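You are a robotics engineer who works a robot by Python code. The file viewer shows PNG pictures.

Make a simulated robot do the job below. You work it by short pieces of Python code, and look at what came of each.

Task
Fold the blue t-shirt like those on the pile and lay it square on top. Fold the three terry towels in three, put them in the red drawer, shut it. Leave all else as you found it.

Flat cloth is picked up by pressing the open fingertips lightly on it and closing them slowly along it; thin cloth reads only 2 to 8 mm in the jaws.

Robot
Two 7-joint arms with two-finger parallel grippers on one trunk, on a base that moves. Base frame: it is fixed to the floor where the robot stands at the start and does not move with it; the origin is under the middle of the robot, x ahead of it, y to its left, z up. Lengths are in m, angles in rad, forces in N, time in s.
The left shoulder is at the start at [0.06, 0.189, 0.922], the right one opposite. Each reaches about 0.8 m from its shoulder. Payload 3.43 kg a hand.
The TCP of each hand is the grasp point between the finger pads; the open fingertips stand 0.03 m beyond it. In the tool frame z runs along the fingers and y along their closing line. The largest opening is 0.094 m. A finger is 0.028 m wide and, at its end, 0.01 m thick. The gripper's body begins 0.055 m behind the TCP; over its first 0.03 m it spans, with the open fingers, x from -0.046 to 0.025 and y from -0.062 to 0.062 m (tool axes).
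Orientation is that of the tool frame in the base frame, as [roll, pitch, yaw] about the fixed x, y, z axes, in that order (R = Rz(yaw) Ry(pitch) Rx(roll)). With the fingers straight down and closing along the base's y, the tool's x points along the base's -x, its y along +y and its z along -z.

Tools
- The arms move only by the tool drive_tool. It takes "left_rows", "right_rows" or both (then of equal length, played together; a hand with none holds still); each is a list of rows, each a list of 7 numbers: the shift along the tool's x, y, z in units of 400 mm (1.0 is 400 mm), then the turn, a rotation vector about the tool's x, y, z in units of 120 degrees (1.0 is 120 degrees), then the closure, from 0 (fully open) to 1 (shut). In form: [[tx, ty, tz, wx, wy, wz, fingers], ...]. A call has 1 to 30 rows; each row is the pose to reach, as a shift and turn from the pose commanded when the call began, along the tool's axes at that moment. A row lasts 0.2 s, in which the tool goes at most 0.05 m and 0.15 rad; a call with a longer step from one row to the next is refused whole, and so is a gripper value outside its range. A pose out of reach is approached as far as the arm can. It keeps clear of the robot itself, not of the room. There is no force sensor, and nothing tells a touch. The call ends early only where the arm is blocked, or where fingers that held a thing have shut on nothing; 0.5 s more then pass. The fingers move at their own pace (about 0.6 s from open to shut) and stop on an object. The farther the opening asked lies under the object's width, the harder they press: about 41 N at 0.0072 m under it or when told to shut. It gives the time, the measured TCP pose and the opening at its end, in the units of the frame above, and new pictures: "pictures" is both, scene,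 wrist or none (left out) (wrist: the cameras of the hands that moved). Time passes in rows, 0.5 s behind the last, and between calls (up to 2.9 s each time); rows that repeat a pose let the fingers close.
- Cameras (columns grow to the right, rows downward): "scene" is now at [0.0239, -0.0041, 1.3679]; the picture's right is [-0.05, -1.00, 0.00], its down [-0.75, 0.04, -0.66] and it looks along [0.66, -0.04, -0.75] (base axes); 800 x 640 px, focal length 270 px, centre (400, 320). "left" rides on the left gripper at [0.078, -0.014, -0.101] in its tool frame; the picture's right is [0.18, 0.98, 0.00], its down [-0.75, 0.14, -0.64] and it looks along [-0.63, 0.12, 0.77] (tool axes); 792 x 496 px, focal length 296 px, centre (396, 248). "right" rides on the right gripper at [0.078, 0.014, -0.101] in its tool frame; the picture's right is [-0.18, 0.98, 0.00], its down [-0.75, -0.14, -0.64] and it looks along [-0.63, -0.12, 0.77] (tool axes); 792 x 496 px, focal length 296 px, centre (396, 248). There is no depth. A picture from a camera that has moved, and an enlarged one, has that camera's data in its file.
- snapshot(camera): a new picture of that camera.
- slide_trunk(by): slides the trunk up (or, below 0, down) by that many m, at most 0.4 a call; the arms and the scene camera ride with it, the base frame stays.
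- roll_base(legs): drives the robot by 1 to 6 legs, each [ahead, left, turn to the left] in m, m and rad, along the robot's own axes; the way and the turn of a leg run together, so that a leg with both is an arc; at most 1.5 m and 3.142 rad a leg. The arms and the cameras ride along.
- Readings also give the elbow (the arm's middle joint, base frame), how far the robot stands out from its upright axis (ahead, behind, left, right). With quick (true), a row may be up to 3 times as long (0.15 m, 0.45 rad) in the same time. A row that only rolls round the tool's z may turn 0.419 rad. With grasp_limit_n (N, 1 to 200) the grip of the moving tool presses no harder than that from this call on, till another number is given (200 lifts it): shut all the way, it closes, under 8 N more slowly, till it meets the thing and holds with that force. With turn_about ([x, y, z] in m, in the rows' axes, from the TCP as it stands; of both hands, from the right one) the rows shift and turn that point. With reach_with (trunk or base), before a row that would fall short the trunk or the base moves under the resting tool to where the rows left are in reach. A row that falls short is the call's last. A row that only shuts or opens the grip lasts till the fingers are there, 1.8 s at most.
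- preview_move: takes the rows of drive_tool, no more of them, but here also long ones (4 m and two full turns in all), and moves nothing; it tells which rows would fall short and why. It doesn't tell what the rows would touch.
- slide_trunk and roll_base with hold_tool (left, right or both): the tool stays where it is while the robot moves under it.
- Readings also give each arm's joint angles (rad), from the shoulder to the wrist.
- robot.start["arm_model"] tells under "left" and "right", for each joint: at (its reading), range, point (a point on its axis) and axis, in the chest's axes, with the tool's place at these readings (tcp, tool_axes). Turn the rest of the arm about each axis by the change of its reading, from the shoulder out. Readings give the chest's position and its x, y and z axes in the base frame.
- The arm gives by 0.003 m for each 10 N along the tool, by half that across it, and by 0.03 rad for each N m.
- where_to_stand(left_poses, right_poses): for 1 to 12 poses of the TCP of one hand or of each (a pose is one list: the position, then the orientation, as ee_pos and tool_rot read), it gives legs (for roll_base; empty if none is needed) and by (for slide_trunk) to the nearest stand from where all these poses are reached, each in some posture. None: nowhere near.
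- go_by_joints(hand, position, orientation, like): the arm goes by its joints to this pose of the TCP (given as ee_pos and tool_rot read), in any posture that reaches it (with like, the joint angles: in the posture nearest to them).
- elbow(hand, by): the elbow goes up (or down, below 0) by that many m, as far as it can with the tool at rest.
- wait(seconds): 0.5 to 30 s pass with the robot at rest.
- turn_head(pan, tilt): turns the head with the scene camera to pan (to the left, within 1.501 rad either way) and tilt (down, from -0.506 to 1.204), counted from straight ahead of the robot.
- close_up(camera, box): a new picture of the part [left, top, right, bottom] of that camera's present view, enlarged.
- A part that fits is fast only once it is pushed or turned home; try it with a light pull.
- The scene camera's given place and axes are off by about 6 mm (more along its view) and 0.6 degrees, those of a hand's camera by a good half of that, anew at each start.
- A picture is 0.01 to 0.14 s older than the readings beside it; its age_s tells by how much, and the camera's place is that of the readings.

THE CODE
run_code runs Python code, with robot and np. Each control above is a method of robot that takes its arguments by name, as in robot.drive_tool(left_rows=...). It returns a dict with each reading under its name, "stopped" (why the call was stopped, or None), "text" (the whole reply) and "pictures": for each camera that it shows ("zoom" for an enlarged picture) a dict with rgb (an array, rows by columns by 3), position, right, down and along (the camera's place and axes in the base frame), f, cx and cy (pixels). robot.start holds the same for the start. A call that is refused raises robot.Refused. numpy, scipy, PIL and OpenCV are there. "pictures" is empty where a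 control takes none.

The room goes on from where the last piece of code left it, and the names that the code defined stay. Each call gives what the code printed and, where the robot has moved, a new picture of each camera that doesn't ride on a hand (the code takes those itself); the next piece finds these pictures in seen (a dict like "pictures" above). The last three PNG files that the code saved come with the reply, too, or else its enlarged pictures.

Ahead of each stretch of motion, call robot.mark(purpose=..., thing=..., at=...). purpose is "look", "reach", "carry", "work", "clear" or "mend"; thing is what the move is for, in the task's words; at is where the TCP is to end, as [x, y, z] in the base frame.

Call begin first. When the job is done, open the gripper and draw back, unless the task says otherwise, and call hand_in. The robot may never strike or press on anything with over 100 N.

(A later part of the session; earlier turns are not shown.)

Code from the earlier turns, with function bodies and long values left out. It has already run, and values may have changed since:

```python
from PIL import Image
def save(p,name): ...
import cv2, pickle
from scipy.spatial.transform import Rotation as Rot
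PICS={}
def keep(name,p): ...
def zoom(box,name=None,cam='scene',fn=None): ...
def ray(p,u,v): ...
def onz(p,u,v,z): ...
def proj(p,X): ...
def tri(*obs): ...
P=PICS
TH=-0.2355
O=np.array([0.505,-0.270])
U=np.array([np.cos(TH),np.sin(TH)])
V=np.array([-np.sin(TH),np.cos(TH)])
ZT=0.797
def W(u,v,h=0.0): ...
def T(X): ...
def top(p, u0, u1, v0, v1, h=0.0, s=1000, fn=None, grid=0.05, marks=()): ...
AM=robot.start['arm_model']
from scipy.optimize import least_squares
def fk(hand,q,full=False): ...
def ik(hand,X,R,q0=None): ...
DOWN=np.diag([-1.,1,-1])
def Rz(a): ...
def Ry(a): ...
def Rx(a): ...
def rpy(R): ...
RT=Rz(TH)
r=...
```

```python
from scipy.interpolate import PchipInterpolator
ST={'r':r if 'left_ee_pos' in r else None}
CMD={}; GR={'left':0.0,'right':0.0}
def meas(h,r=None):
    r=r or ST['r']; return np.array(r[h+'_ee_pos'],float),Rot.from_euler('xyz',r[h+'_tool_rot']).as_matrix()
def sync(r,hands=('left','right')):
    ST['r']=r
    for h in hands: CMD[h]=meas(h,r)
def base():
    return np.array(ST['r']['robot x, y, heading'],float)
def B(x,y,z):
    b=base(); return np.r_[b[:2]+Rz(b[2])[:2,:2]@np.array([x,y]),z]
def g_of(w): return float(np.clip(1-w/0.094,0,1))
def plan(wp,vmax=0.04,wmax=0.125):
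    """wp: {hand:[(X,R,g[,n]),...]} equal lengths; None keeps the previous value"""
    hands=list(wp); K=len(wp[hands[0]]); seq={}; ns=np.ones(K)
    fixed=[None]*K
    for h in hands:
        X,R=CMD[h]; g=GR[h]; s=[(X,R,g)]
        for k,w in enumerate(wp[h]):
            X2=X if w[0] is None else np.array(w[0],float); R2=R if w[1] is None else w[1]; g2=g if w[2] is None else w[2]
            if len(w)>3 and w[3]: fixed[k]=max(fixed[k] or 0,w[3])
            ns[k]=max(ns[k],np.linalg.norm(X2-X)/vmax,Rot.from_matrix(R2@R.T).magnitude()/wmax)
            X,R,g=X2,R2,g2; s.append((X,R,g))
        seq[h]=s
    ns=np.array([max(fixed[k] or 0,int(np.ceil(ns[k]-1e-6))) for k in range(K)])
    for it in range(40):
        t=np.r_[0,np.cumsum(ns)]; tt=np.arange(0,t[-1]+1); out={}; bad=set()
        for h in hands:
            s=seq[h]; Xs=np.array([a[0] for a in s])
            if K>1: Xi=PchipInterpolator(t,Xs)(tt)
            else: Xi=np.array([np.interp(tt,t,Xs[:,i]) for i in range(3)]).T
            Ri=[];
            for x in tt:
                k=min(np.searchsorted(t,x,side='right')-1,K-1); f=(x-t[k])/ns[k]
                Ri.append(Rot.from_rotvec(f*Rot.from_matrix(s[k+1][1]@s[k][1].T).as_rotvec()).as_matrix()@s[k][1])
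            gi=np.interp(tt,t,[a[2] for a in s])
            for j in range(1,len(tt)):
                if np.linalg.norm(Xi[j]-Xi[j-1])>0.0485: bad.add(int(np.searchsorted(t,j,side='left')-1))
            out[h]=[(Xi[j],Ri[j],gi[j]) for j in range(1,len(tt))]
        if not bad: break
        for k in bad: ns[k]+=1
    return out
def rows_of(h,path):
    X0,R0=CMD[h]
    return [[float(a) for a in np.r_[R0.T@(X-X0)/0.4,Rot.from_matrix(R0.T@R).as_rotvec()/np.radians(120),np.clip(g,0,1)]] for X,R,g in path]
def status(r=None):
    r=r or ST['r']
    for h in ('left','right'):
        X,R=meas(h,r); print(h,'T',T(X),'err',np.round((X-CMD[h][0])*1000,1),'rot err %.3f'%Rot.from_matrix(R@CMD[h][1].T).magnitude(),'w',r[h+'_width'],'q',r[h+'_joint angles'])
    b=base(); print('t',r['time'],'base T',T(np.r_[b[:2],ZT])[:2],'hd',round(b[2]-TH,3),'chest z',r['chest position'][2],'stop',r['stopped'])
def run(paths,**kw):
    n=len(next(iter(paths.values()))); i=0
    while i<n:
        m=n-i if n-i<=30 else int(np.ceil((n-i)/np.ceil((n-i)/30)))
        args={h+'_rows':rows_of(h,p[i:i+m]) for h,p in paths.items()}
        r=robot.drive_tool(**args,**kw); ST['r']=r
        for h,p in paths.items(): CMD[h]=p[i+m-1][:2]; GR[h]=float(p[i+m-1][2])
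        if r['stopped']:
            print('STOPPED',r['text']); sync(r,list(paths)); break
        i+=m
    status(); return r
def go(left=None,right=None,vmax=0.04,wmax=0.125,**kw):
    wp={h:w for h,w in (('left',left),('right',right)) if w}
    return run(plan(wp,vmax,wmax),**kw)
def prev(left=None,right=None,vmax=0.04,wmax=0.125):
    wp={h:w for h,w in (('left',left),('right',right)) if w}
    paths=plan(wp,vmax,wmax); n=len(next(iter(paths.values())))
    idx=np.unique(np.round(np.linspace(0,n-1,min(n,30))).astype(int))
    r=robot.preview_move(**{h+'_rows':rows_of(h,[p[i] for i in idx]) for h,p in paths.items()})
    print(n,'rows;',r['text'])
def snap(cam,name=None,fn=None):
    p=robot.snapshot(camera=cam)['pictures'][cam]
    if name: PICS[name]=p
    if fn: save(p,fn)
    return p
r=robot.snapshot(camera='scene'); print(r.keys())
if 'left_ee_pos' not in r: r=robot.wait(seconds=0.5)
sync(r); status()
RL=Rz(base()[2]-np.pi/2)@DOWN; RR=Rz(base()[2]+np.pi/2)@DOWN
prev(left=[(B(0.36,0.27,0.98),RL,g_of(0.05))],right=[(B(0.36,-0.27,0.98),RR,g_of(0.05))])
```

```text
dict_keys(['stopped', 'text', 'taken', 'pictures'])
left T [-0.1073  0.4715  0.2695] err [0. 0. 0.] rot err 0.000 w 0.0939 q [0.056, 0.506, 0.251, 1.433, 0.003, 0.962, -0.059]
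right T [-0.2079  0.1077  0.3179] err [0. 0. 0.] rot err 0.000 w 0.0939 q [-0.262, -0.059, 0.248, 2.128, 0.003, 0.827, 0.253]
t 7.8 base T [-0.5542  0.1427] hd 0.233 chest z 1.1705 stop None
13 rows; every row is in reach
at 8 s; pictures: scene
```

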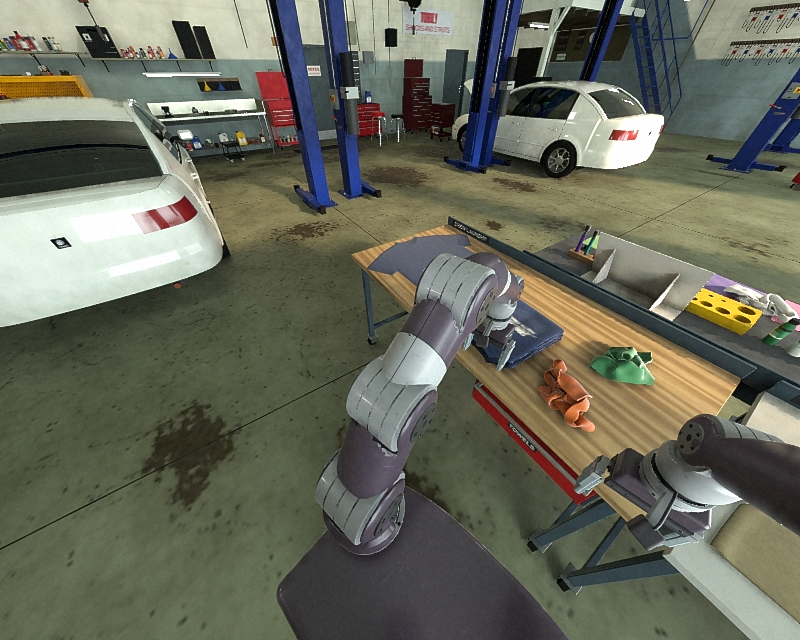

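```python
robot.mark(purpose='reach',thing='blue t-shirt',at=list(B(0.30,0.33,0.98)))
go(left=[(B(0.30,0.33,0.98),RL,g_of(0.05))],right=[(B(0.30,-0.33,0.98),RR,g_of(0.05))])
print(ST['r']['stands out'])
snap('left','l1','a.png');snap('right','r1','b.png');
```

```text
left T [-0.3386  0.533   0.1831] err [ 0.  -0.2  0.1] rot err 0.002 w 0.0502 q [0.527, 0.126, 0.585, 2.077, 0.005, 0.351, -2.107]
right T [-0.1863 -0.1098  0.183 ] err [-0.5 -0.8  0. ] rot err 0.008 w 0.0502 q [0.548, 0.211, 0.449, 2.161, 0.007, 0.314, -2.122]
t 11.5 base T [-0.5542  0.1427] hd 0.233 chest z 1.1718 stop None
[0.35, 0.23, 0.43, 0.44]
at 11 s; pictures: scene, a.png, b.png
```

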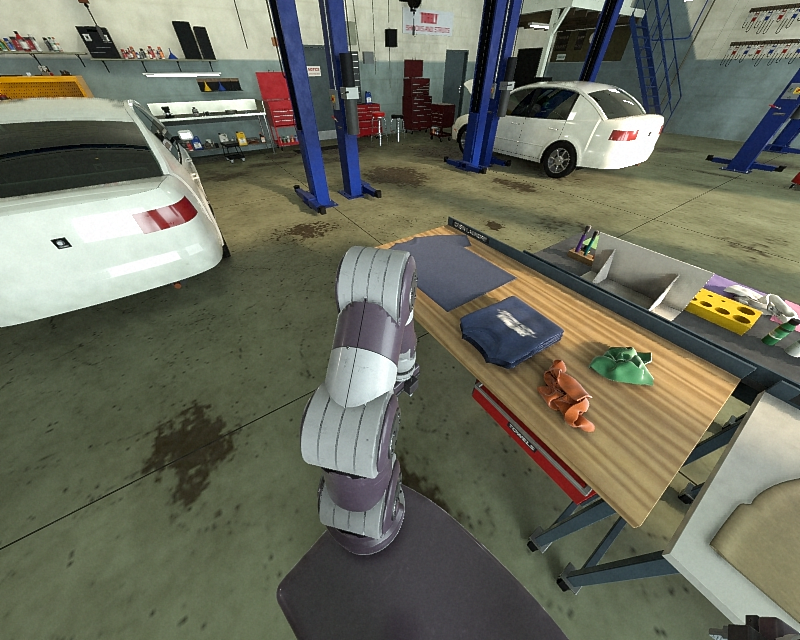

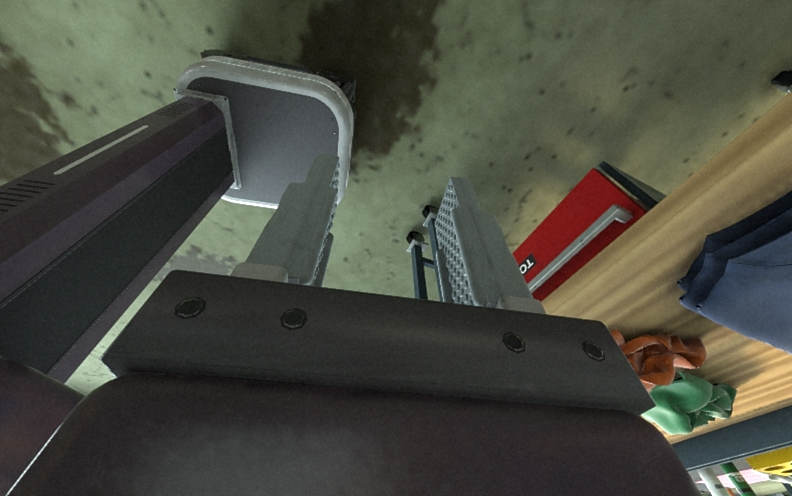

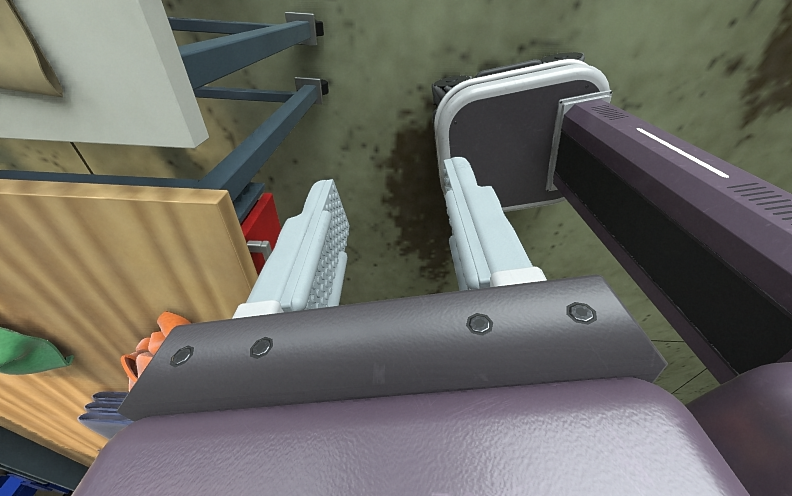

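```python
print('col foot L',tri((P['l1'],227,100),(P['r1'],552,190)))
print('col foot R',tri((P['l1'],238,187),(P['r1'],560,101)))
for (u,v) in [(0,305),(40,372),(70,385),(0,360),(100,250)]:
    o,d=ray(P['l1'],u,v); print((u,v),[np.round(o+d*(y-o[1])/d[1],3) for y in (0.19,0.08,-0.08)])
zoom([440,280,580,380],'s3p',fn='a.png')
keep('s4',snap('scene'))
top(P['s3p'],0,0.55,0.35,0.9,h=0.055,s=1400,fn='b.png');
zoom([660,180,792,360],cam='left',fn='c.png');
```

```text
col foot L (array([-0.1064,  0.1297,  0.2446]), [0.0005, 0.0005])
col foot R (array([-0.1083, -0.1306,  0.2352]), [0.0131, 0.0131])
(0, 305) [array([0.038, 0.19 , 0.945]), array([-0.089,  0.08 ,  0.875]), array([-0.273, -0.08 ,  0.773])]
(40, 372) [array([0.099, 0.19 , 0.989]), array([0.004, 0.08 , 0.941]), array([-0.134, -0.08 ,  0.873])]
(70, 385) [array([0.121, 0.19 , 0.995]), array([0.037, 0.08 , 0.951]), array([-0.086, -0.08 ,  0.887])]
(0, 360) [array([0.072, 0.19 , 0.983]), array([-0.036,  0.08 ,  0.933]), array([-0.195, -0.08 ,  0.86 ])]
(100, 250) [array([0.058, 0.19 , 0.88 ]), array([-0.058,  0.08 ,  0.777]), array([-0.227, -0.08 ,  0.627])]
at 11 s; pictures: a.png, b.png, c.png
```

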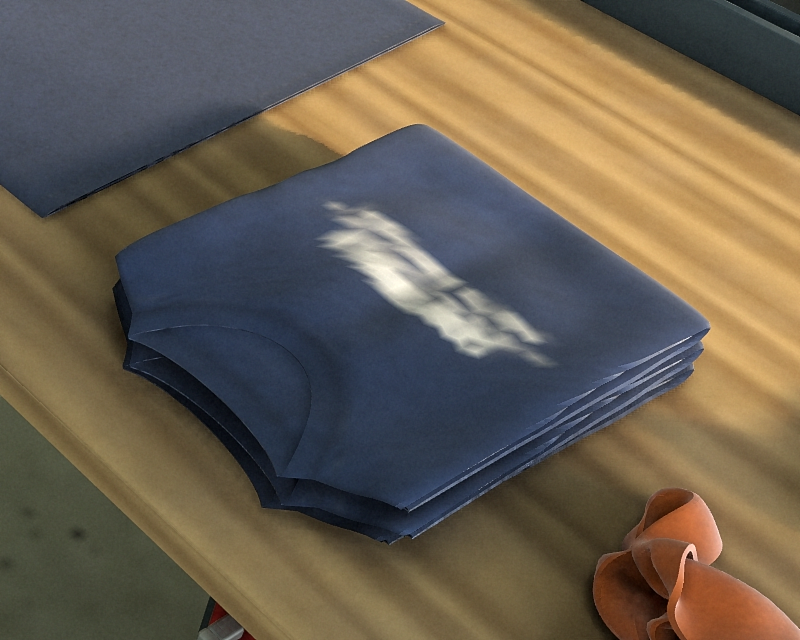

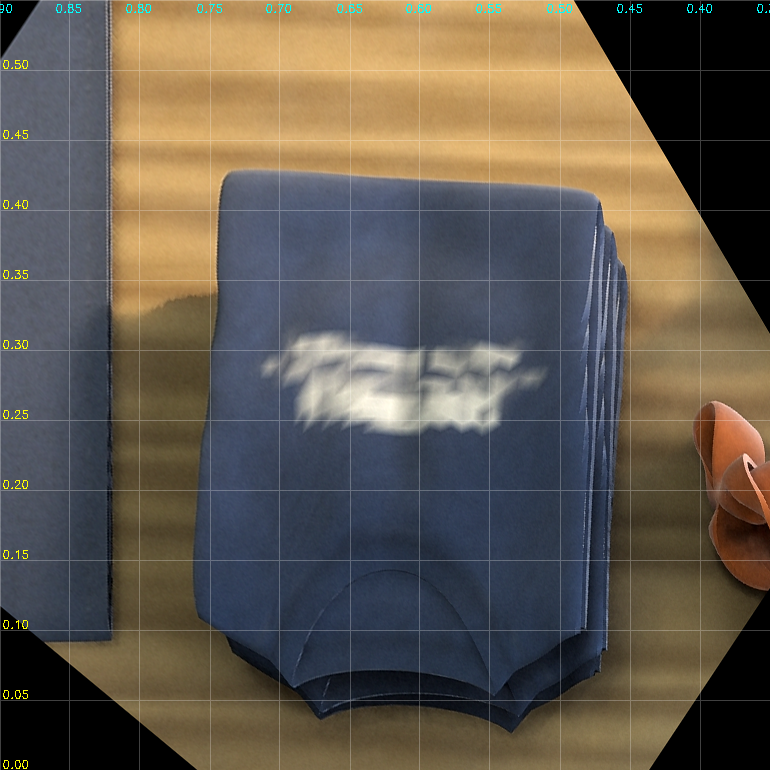

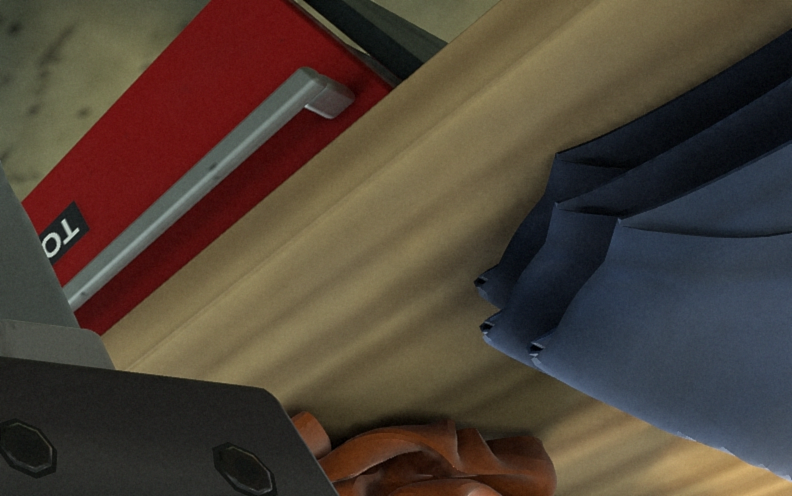

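```python
def leg_to(u,v,hd=0.0):
    b=base(); tgt=W(u,v)[:2]; d=Rz(-b[2])[:2,:2]@(tgt-b[:2]); a=(TH+hd-b[2]+np.pi)%(2*np.pi)-np.pi
    if abs(a)>1e-3:
        Vm=np.array([[np.sin(a),-(1-np.cos(a))],[1-np.cos(a),np.sin(a)]])/a; d=np.linalg.solve(Vm,d)
    return [float(d[0]),float(d[1]),float(a)]
def roll(u,v,hd=0.0,**kw):
    r=robot.roll_base(legs=[leg_to(u,v,hd)],**kw); sync(r); status(); return r
robot.mark(purpose='reach',thing='blue t-shirt',at=list(W(0.08,1.45,0.18)))
r=roll(-0.22,1.12)
r=robot.turn_head(pan=0.0,tilt=1.0); sync(r); keep('s5',r['pictures']['scene'])
top(P['s5'],-0.05,0.82,0.7,1.65,fn='a.png');
```

```text
left T [0.097  1.4374 0.1833] err [0. 0. 0.] rot err 0.000 w 0.0502 q [0.525, 0.126, 0.585, 2.077, 0.005, 0.353, -2.105]
right T [0.0719 0.7772 0.184 ] err [0. 0. 0.] rot err 0.000 w 0.0502 q [0.548, 0.209, 0.447, 2.161, 0.007, 0.316, -2.121]
t 17.0 base T [-0.212   1.1218] hd -0.034 chest z 1.1717 stop None
at 18 s; pictures: scene, a.png
```

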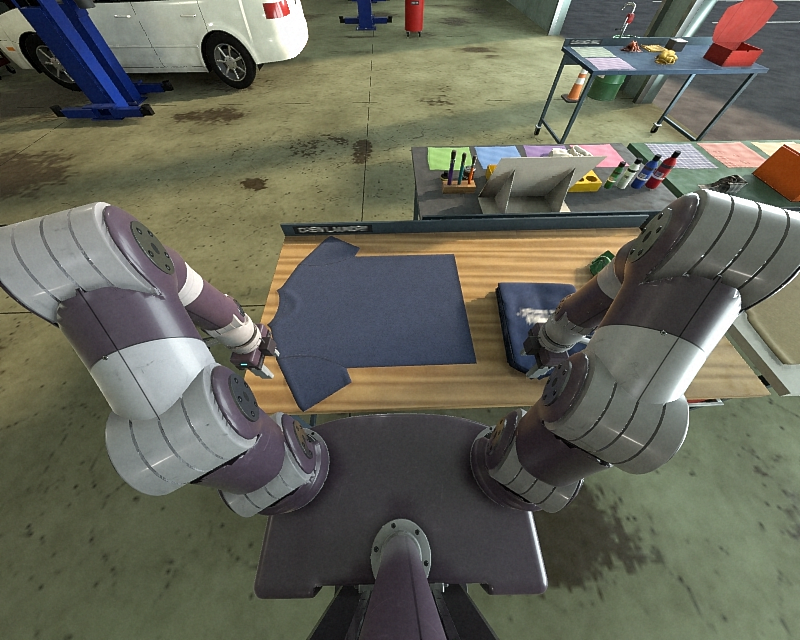

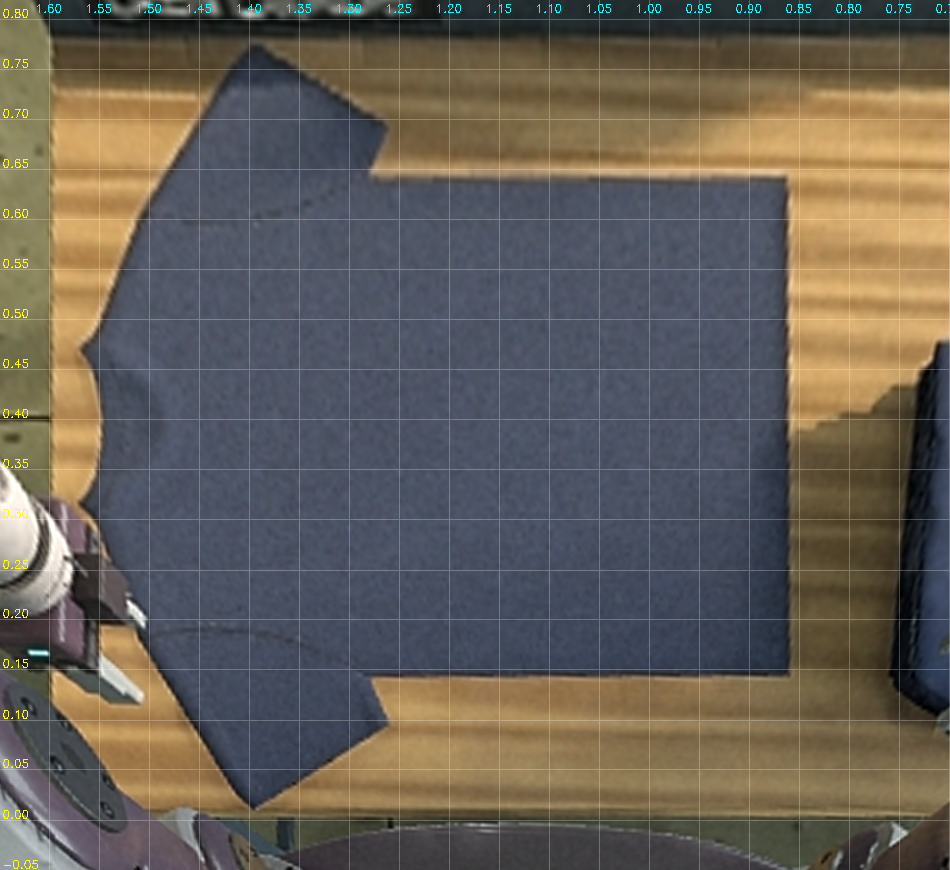

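```python
snap('left','l2','a.png');snap('right','r2','b.png');zoom([250,220,510,428],'s5z',fn='c.png');
```

```text
at 18 s; pictures: a.png, b.png, c.png
```

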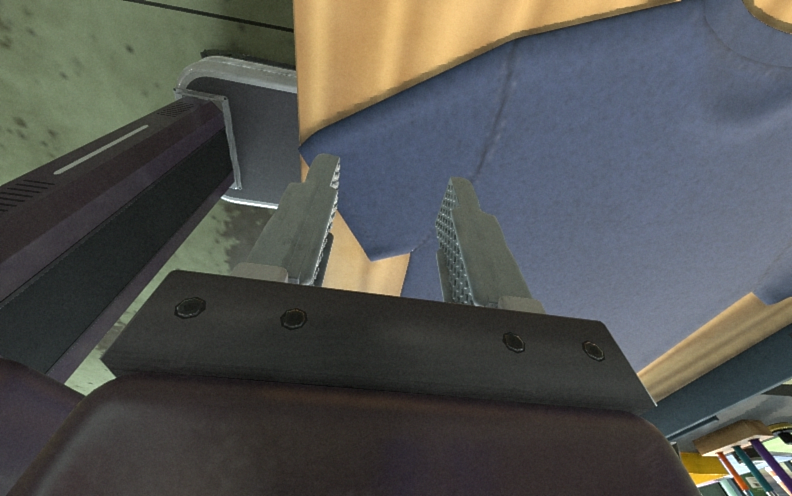

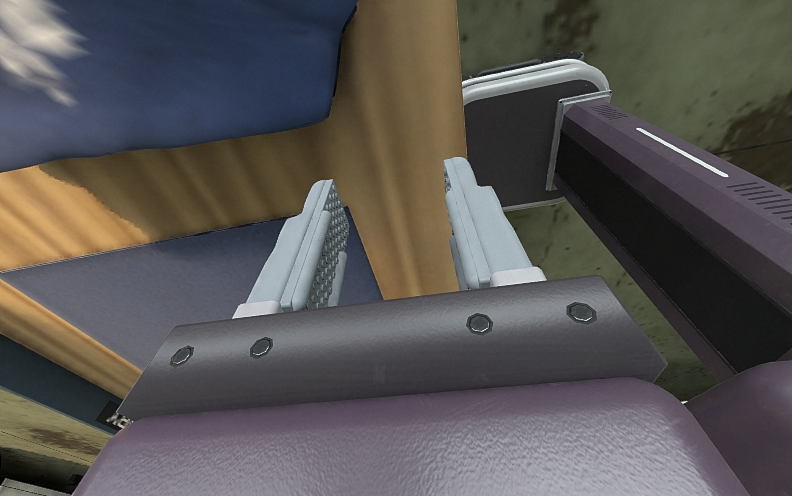

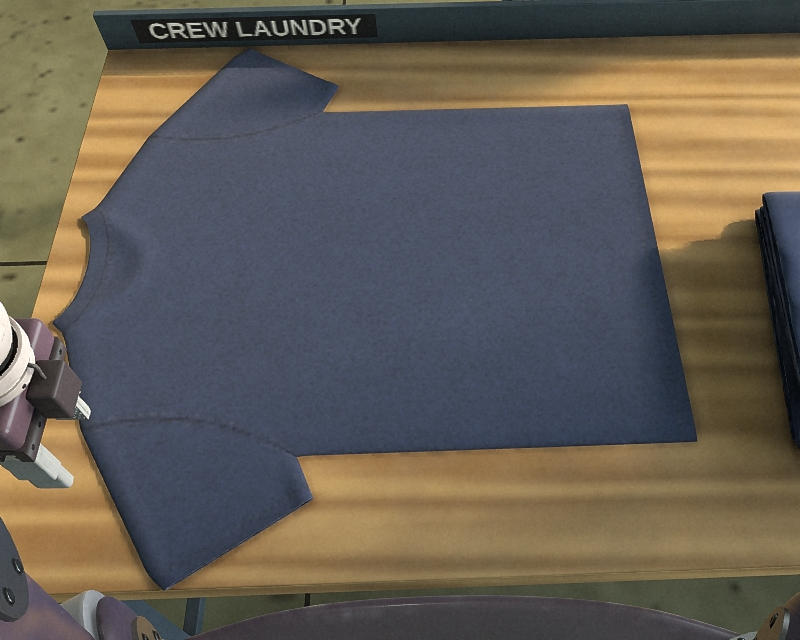

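```python
def tT(*o):
    X,e=tri(*o); return T(X),e
print('tip',tT((P['l2'],299,150),(P['s5z'],165,590)))
print('cuff',tT((P['l2'],371,261),(P['s5z'],312,498)))
print('pit',tT((P['l2'],411,252),(P['s5z'],298,456)))
print('far pit',tT((P['l2'],753,292),(P['s5z'],325,112)))
print('hem near',tT((P['r2'],348,206),(P['s5z'],697,441)))
for nm,p,pt in [('tip',P['l2'],(299,150)),('tip',P['s5z'],(165,590)),('cuff',P['l2'],(371,261)),('cuff',P['s5z'],(312,498)),('hem',P['r2'],(348,206)),('hem',P['s5z'],(697,441)),('farhem',P['r2'],(0,272)),('farhem',P['s5z'],(627,104)),('fartip',P['s5z'],(250,49)),('c1',P['s5z'],(52,323)),('c2',P['s5z'],(80,219))]:
    print(nm,T(onz(p,*pt,ZT+0.002)))
def chest_local(X,R,u=None,v=None,hd=None,cz=None):
    b=base().copy()
    if u is not None: b[:2]=W(u,v)[:2]; b[2]=TH+(hd or 0)
    cz=cz or ST['r']['chest position'][2]
    Q=Rz(b[2]); return Q.T@(np.array(X)-np.array([b[0],b[1],cz])),Q.T@R
def chk(h,X,R,**k):
    x,r=chest_local(X,R,**k); q,e1,e2=ik(h,x,r,ST['r'][h+'_joint angles']); return np.round(q,2),round(e1*1000,1),round(e2,3)
def HR(yaw=0,fw=0,lf=0):
    """fingers down; yaw (deg) about vertical from the table's u axis; fingers lean fw deg toward +u and lf deg toward +v"""
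    return RT@Ry(-np.radians(fw))@Rx(np.radians(lf))@Rz(np.radians(yaw))@DOWN
for u,h,fw in [(0.05,0.03,0),(0.05,0.03,10),(0.25,0.22,0),(0.42,0.05,0),(0.45,0.04,0),(0.45,0.04,-20),(0.45,0.04,-30)]:
    print(u,fw,chk('left',W(u,1.375,h),HR(-90,fw)),chk('left',W(u,1.375,h),HR(-90,fw),u=-0.1,v=1.12))
```

```text
tip (array([0.0097, 1.3934, 0.0058]), [0.0005, 0.0005])
cuff (array([0.0928, 1.2603, 0.0079]), [0.0011, 0.0011])
pit (array([0.1408, 1.2784, 0.0028]), [0.0006, 0.0006])
far pit (array([0.6366, 1.2755, 0.0045]), [0.0021, 0.0021])
hem near (array([ 0.1472,  0.8604, -0.0015]), [0.0017, 0.0017])
tip [0.0091 1.3914 0.002 ]
tip [0.0102 1.3949 0.002 ]
cuff [0.0919 1.2555 0.002 ]
cuff [0.096  1.2611 0.002 ]
hem [0.1478 0.859  0.002 ]
hem [0.1439 0.8616 0.002 ]
farhem [0.641  0.8547 0.002 ]
farhem [0.6427 0.8637 0.002 ]
fartip [0.7736 1.3925 0.002 ]
c1 [0.3143 1.571  0.002 ]
c2 [0.4661 1.5713 0.002 ]
0.05 0 (array([ 0.36,  0.46,  0.97,  1.94,  0.  , -0.22, -1.9 ]), np.float64(0.0), np.float64(0.0)) (array([ 0.63,  0.31,  1.27,  2.05,  0.  , -0.48, -2.2 ]), np.float64(0.0), np.float64(0.0))
0.05 10 (array([ 0.43,  0.41,  1.07,  1.97, -0.14, -0.48, -1.83]), np.float64(0.0), np.float64(0.0)) (array([ 0.87,  0.26,  1.39,  2.03, -0.22, -0.66, -2.27]), np.float64(0.0), np.float64(0.0))
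0.25 0 (array([ 0.2 ,  0.41,  0.38,  1.64, -0.  ,  0.71, -1.74]), np.float64(0.0), np.float64(0.0)) (array([ 0.22,  0.11,  0.5 ,  2.02, -0.  ,  0.51, -1.79]), np.float64(0.0), np.float64(0.0))
0.42 0 (array([ 0.15,  1.56, -0.21,  0.82,  0.  ,  0.95, -1.69]), np.float64(2.4), np.float64(0.019)) (array([ 0.14,  0.99,  0.34,  1.27,  0.  ,  0.55, -1.71]), np.float64(0.0), np.float64(0.0))
0.45 0 (array([ 0.14,  1.64, -0.21,  0.67,  0.  ,  0.95, -1.68]), np.float64(11.8), np.float64(0.086)) (array([ 0.13,  1.12,  0.26,  1.12,  0.  ,  0.64, -1.71]), np.float64(0.0), np.float64(0.0))
0.45 -20 (array([ 0.13,  1.57, -0.21,  0.84, -0.04,  0.95, -1.65]), np.float64(40.8), np.float64(0.341)) (array([ 0.12,  1.45, -0.21,  1.17, -0.05,  0.95, -1.66]), np.float64(13.2), np.float64(0.131))
0.45 -30 (array([ 0.13,  1.55, -0.21,  0.9 , -0.06,  0.95, -1.65]), np.float64(54.4), np.float64(0.475)) (array([ 0.11,  1.44, -0.21,  1.22, -0.07,  0.95, -1.65]), np.float64(27.0), np.float64(0.27))
at 18 s; pictures: none, as the robot has not moved
```

```python
robot.mark(purpose='reach',thing='blue t-shirt, near sleeve and hem corner',at=list(W(0.054,1.385,0.045)))
g=g_of(0.042)
L=[(W(0.056,1.39,0.10),HR(-90),g),(W(0.054,1.385,0.045),None,None,3)]
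R=[(W(0.17,0.875,0.11),HR(90),g),(W(0.177,0.883,0.045),None,None,3)]
prev(L,R); go(L,R)
snap('left','l3','a.png');snap('right','r3','b.png');
def tips(h,r=None):
    X,R=meas(h,r); w=(r or ST['r'])[h+'_width']
    return [X+R@np.array([0,s*(w/2+0.005),0.03]) for s in (-1,1)]
for h,p in (('left',P['l3']),('right',P['r3'])):
    print(h,[ (T(t),proj(p,t).round(),proj(p,np.r_[t[:2],ZT]).round()) for t in tips(h)])
```

```text
8 rows; every row is in reach
left T [0.0543 1.3845 0.045 ] err [ 0.1 -0.6 -0. ] rot err 0.002 w 0.041 q [0.401, 0.391, 0.941, 1.972, -0.009, -0.164, -1.93]
right T [0.1769 0.884  0.0445] err [ 0.2  1.  -0.5] rot err 0.002 w 0.041 q [0.103, 0.716, 0.511, 1.77, -0.009, 0.143, -1.7]
t 20.5 base T [-0.212   1.1218] hd -0.034 chest z 1.1692 stop None
left [(array([0.0288, 1.3845, 0.015 ]), array([346., 194.]), array([350., 180.])), (array([0.0798, 1.3844, 0.015 ]), array([445., 209.]), array([441., 195.]))]
right [(array([0.2024, 0.884 , 0.0145]), array([350., 211.]), array([353., 197.])), (array([0.1514, 0.8839, 0.0145]), array([448., 196.]), array([444., 182.]))]
at 20 s; pictures: scene, a.png, b.png
```

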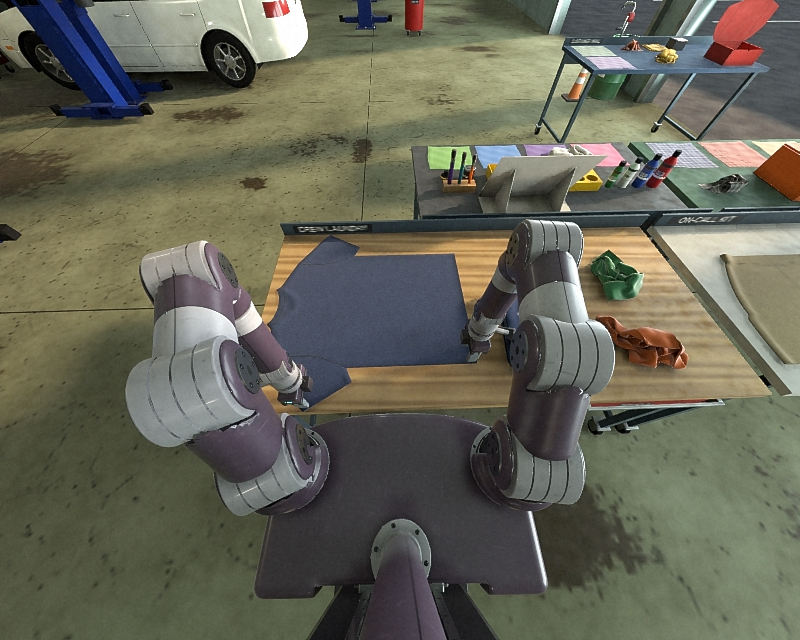

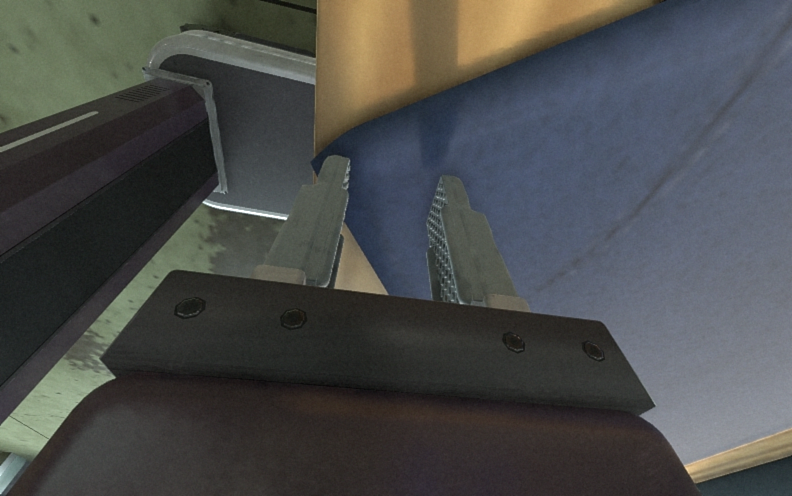

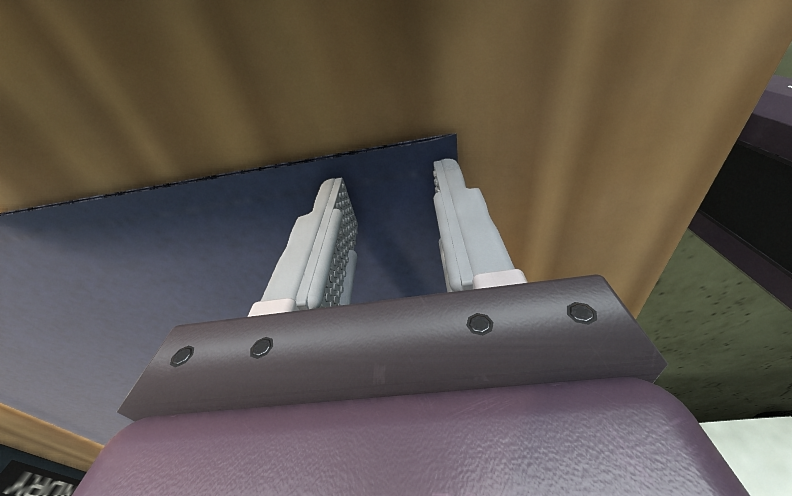

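```python
print('hem tri',tT((P['r2'],348,206),(P['r3'],457,134)),'tip',tT((P['l2'],299,150),(P['l3'],310,161)))
go([(W(0.054,1.385,0.0285),None,None,3)],[(W(0.177,0.883,0.0285),None,None,3)])
snap('left','l4','a.png');snap('right','r4','b.png');
```

```text
hem tri (array([0.145 , 0.8551, 0.0101]), [0.0006, 0.0006]) tip (array([ 0.0037,  1.3824, -0.0183]), [0.0, 0.0])
left T [0.0538 1.3853 0.0344] err [-0.2  0.3  5.9] rot err 0.003 w 0.041 q [0.403, 0.438, 0.949, 1.929, -0.012, -0.171, -1.929]
right T [0.1772 0.8832 0.0344] err [0.3 0.2 5.9] rot err 0.005 w 0.041 q [0.103, 0.754, 0.517, 1.74, -0.01, 0.127, -1.698]
t 21.6 base T [-0.212   1.1217] hd -0.034 chest z 1.1702 stop None
at 22 s; pictures: scene, a.png, b.png
```

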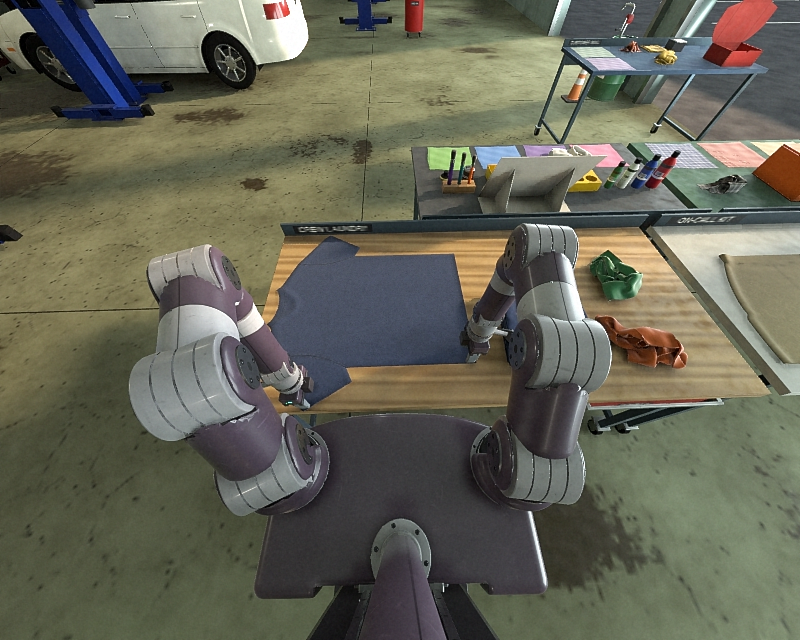

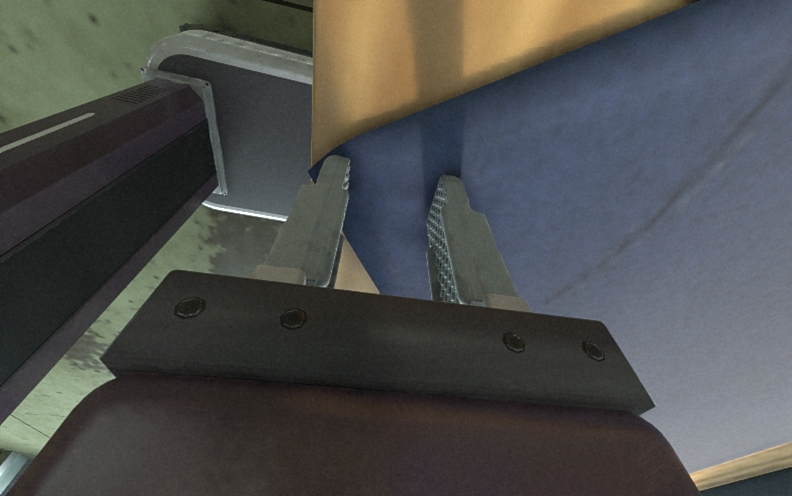

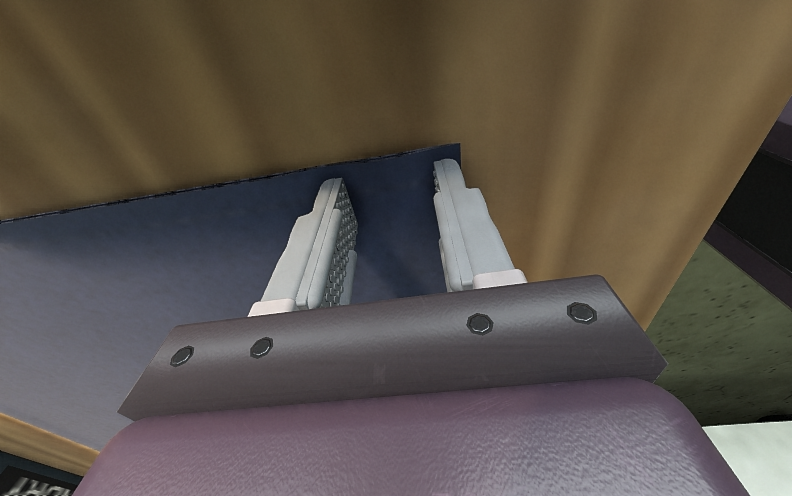

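```python
robot.mark(purpose='work',thing='blue t-shirt, pinch near side',at=list(W(0.072,1.385,0.032)))
go([(W(0.054,1.385,0.032),None,None,1),(W(0.072,1.385,0.032),None,1.0,7),(None,None,1.0,1)],
   [(W(0.177,0.883,0.032),None,None,1),(W(0.195,0.883,0.032),None,1.0,7),(None,None,1.0,1)])
snap('left','l4','a.png');snap('right','r4','b.png');zoom([250,220,510,428],'z',fn='c.png');
```

```text
left T [0.0711 1.3849 0.0347] err [-0.9  0.1  2.7] rot err 0.007 w 0.0034 q [0.374, 0.452, 0.92, 1.892, 0.002, -0.117, -1.915]
right T [0.1941 0.8834 0.0348] err [-0.7  0.6  2.8] rot err 0.003 w 0.0027 q [0.098, 0.784, 0.483, 1.688, -0.002, 0.187, -1.702]
t 24.0 base T [-0.212   1.1218] hd -0.034 chest z 1.1693 stop None
at 24 s; pictures: scene, a.png, b.png, c.png
```

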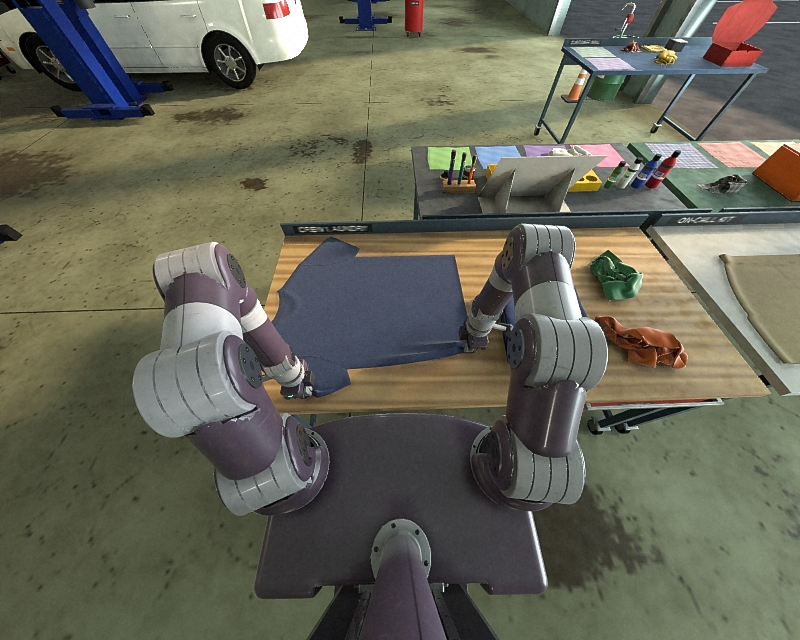

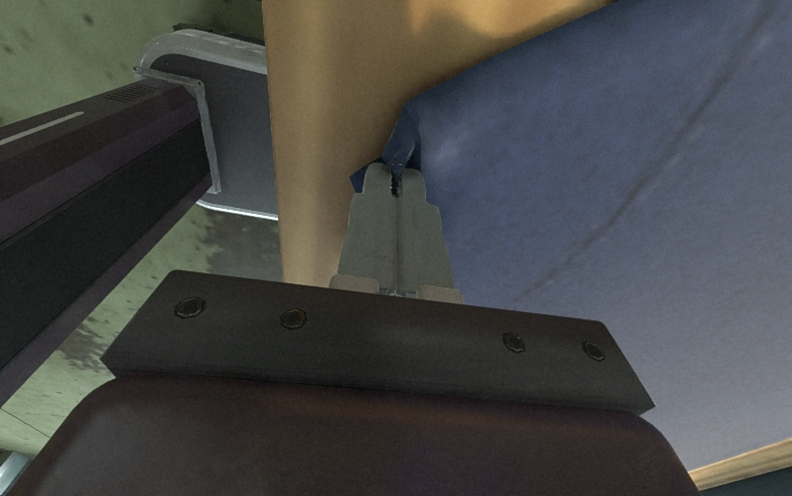

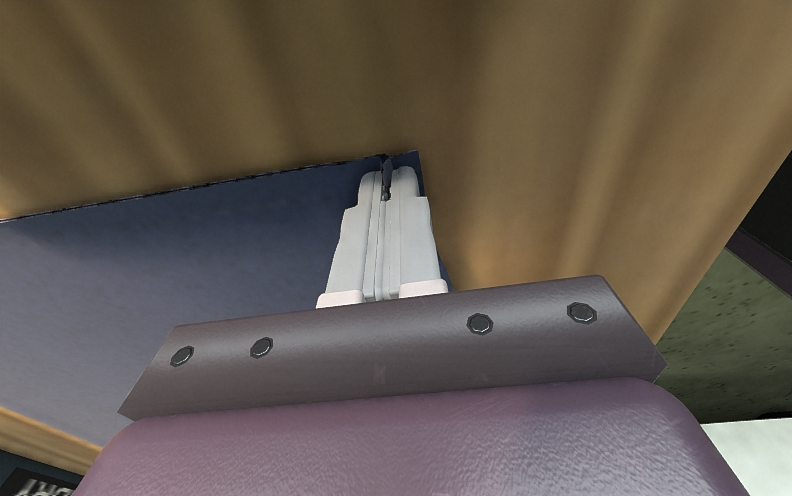

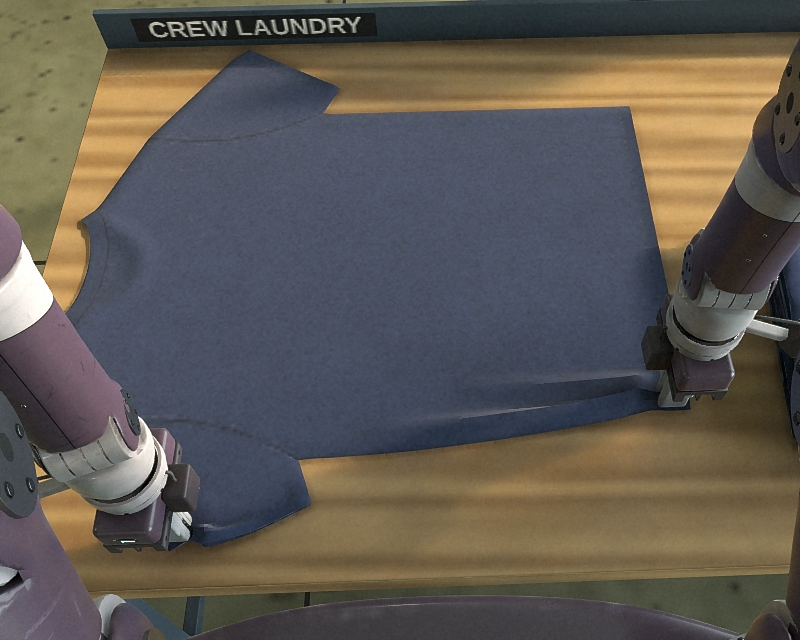

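```python
H0=0.0045   # table (cloth pressed) height in told tip coordinates
def TP(u,v,h,R):
    """TCP that puts the fingertips at (u,v), h above the table"""
    return W(u,v,h+H0)-0.03*R[:,2]
def wp(u,v,h,R,g=None,n=None): return (TP(u,v,h,R),R,g,n)
robot.mark(purpose='work',thing='blue t-shirt, fold near side in',at=list(W(0.16,1.385,0.17)))
go([wp(0.09,1.385,0.05,HR(-90,0),None,3),wp(0.155,1.385,0.135,HR(-90,0),None,4)],
   [wp(0.205,0.883,0.028,HR(90,0),None,3),wp(0.25,0.883,0.058,HR(90,-10),None,4)])
snap('left','l4','a.png');snap('right','r4','b.png');zoom([250,220,510,428],'z',fn='c.png');
```

```text
left T [0.154  1.3854 0.17  ] err [-0.9  0.6  0.5] rot err 0.004 w 0.0034 q [0.288, 0.239, 0.574, 1.946, 0.003, 0.382, -1.829]
right T [0.2553 0.884  0.0918] err [ 0.3  0.9 -0.2] rot err 0.004 w 0.0027 q [0.07, 0.86, 0.321, 1.41, -0.024, 0.717, -1.656]
t 26.7 base T [-0.212   1.1217] hd -0.034 chest z 1.173 stop None
at 27 s; pictures: scene, a.png, b.png, c.png
```

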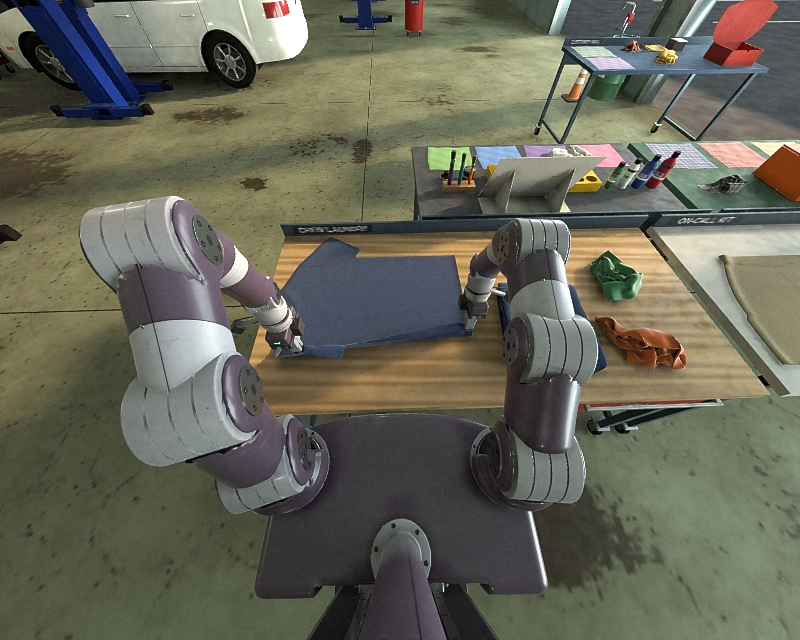

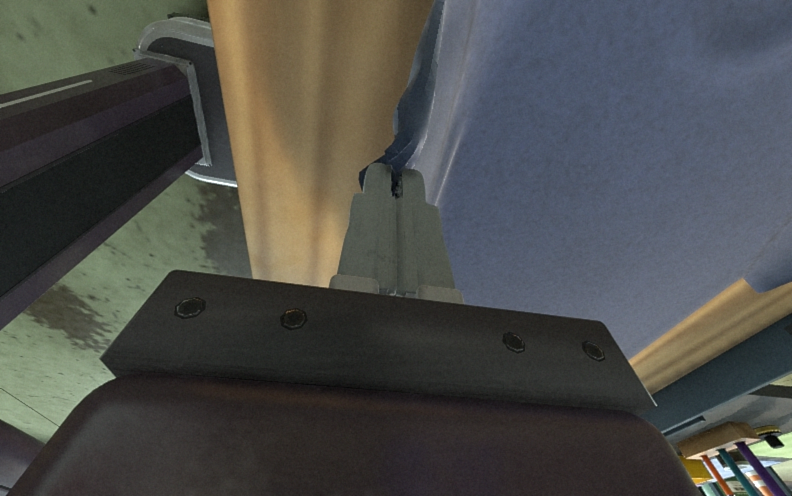

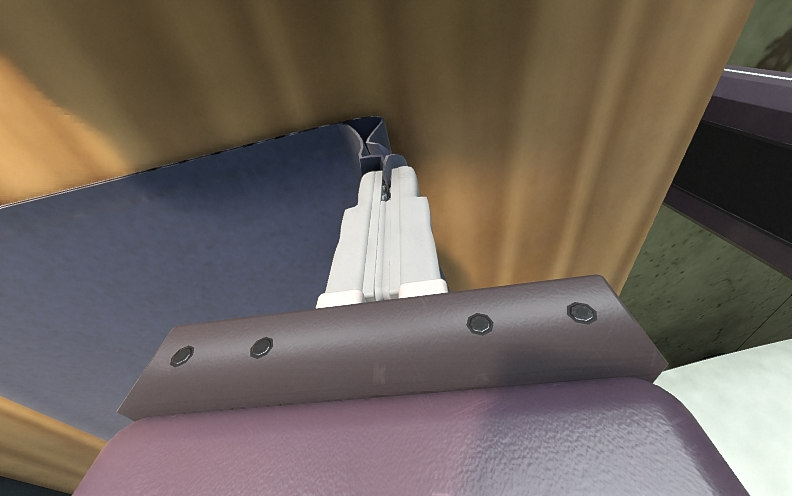

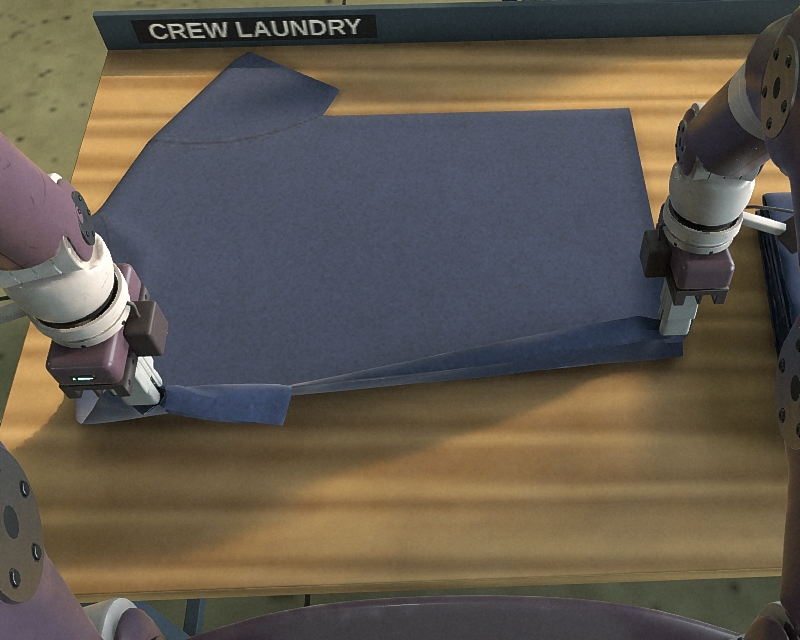

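```python
robot.mark(purpose='work',thing='blue t-shirt, fold near side in',at=list(W(0.345,1.385,0.17)))
b=base(); d=Rz(-b[2])[:2,:2]@(0.19*U)
r=robot.roll_base(legs=[[float(d[0]),float(d[1]),0.0]],hold_tool='right'); sync(r); status(); print(r['text'][-200:])
snap('left','l4','a.png');snap('right','r4','b.png');zoom([230,260,530,500],'z',fn='c.png');
```

```text
left T [0.3437 1.3853 0.1698] err [0. 0. 0.] rot err 0.000 w 0.0034 q [0.288, 0.243, 0.574, 1.944, 0.002, 0.384, -1.829]
right T [0.2561 0.8836 0.0921] err [0. 0. 0.] rot err 0.000 w 0.0027 q [0.143, 0.435, 0.646, 2.035, -0.152, 0.201, -1.599]
t 31.4 base T [-0.0248  1.1203] hd -0.035 chest z 1.1729 stop None
7]
stands out: [0.41, 0.26, 0.38, 0.33]
chest position: [0.7452, 0.825, 1.1729]
chest axes: [[0.9642, -0.2653, -0.0018], [0.2653, 0.9642, -0.0001], [0.0018, -0.0004, 1.0]]
head pan, tilt: [0.0, 0.998]
at 32 s; pictures: scene, a.png, b.png, c.png
```

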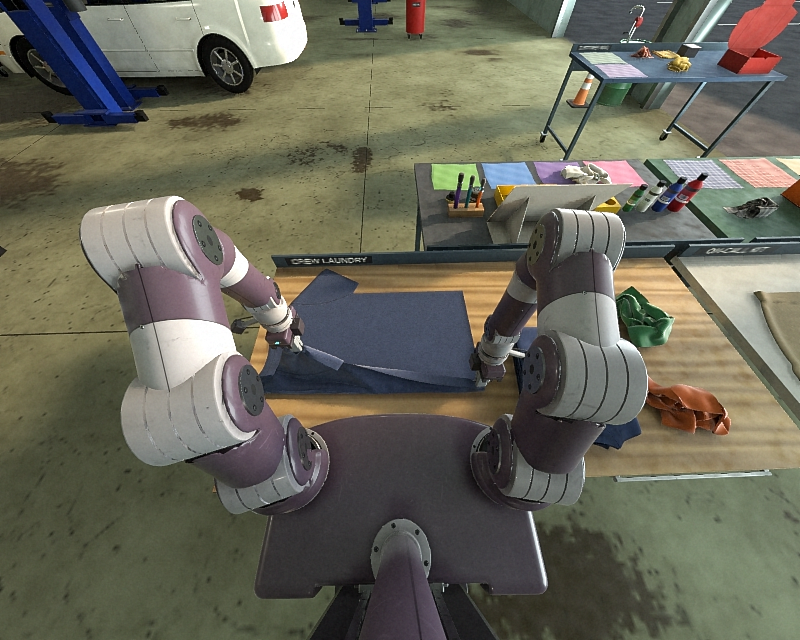

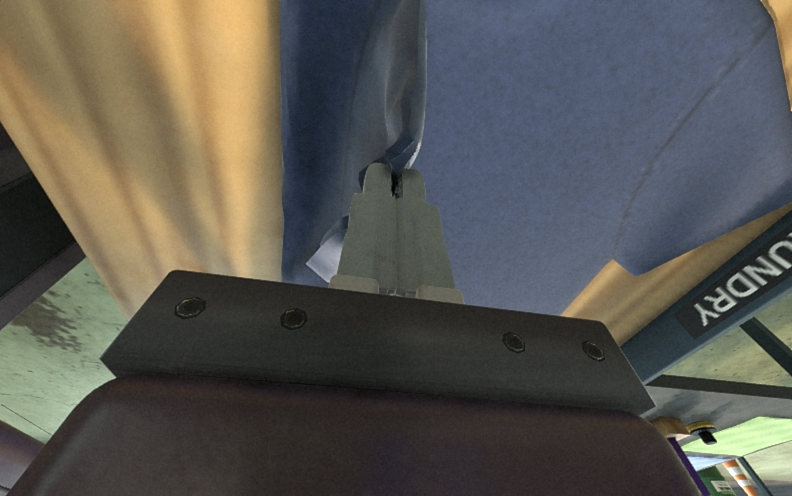

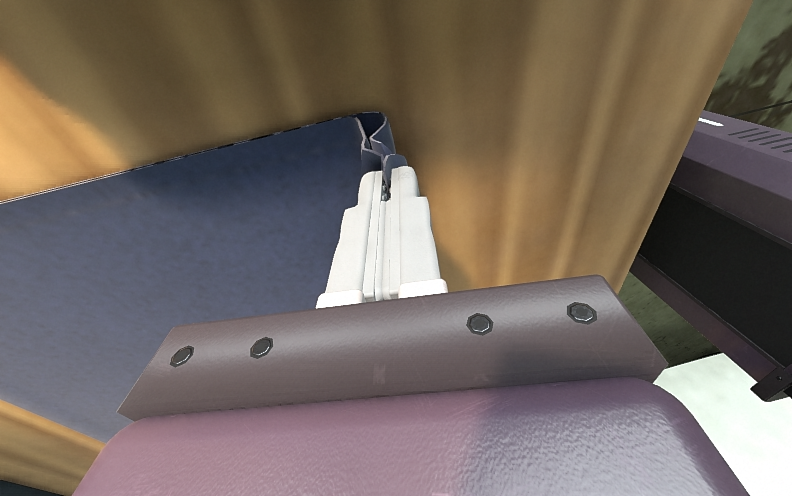

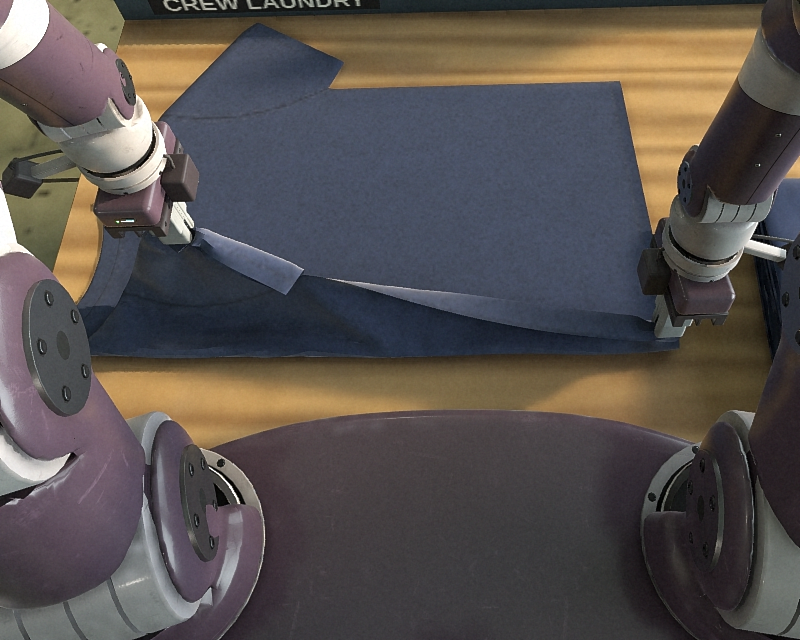

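```python
top(P['z'],0.15,0.82,0.75,1.65,h=0.005,fn='a.png');
```

```text
at 32 s; pictures: a.png
```

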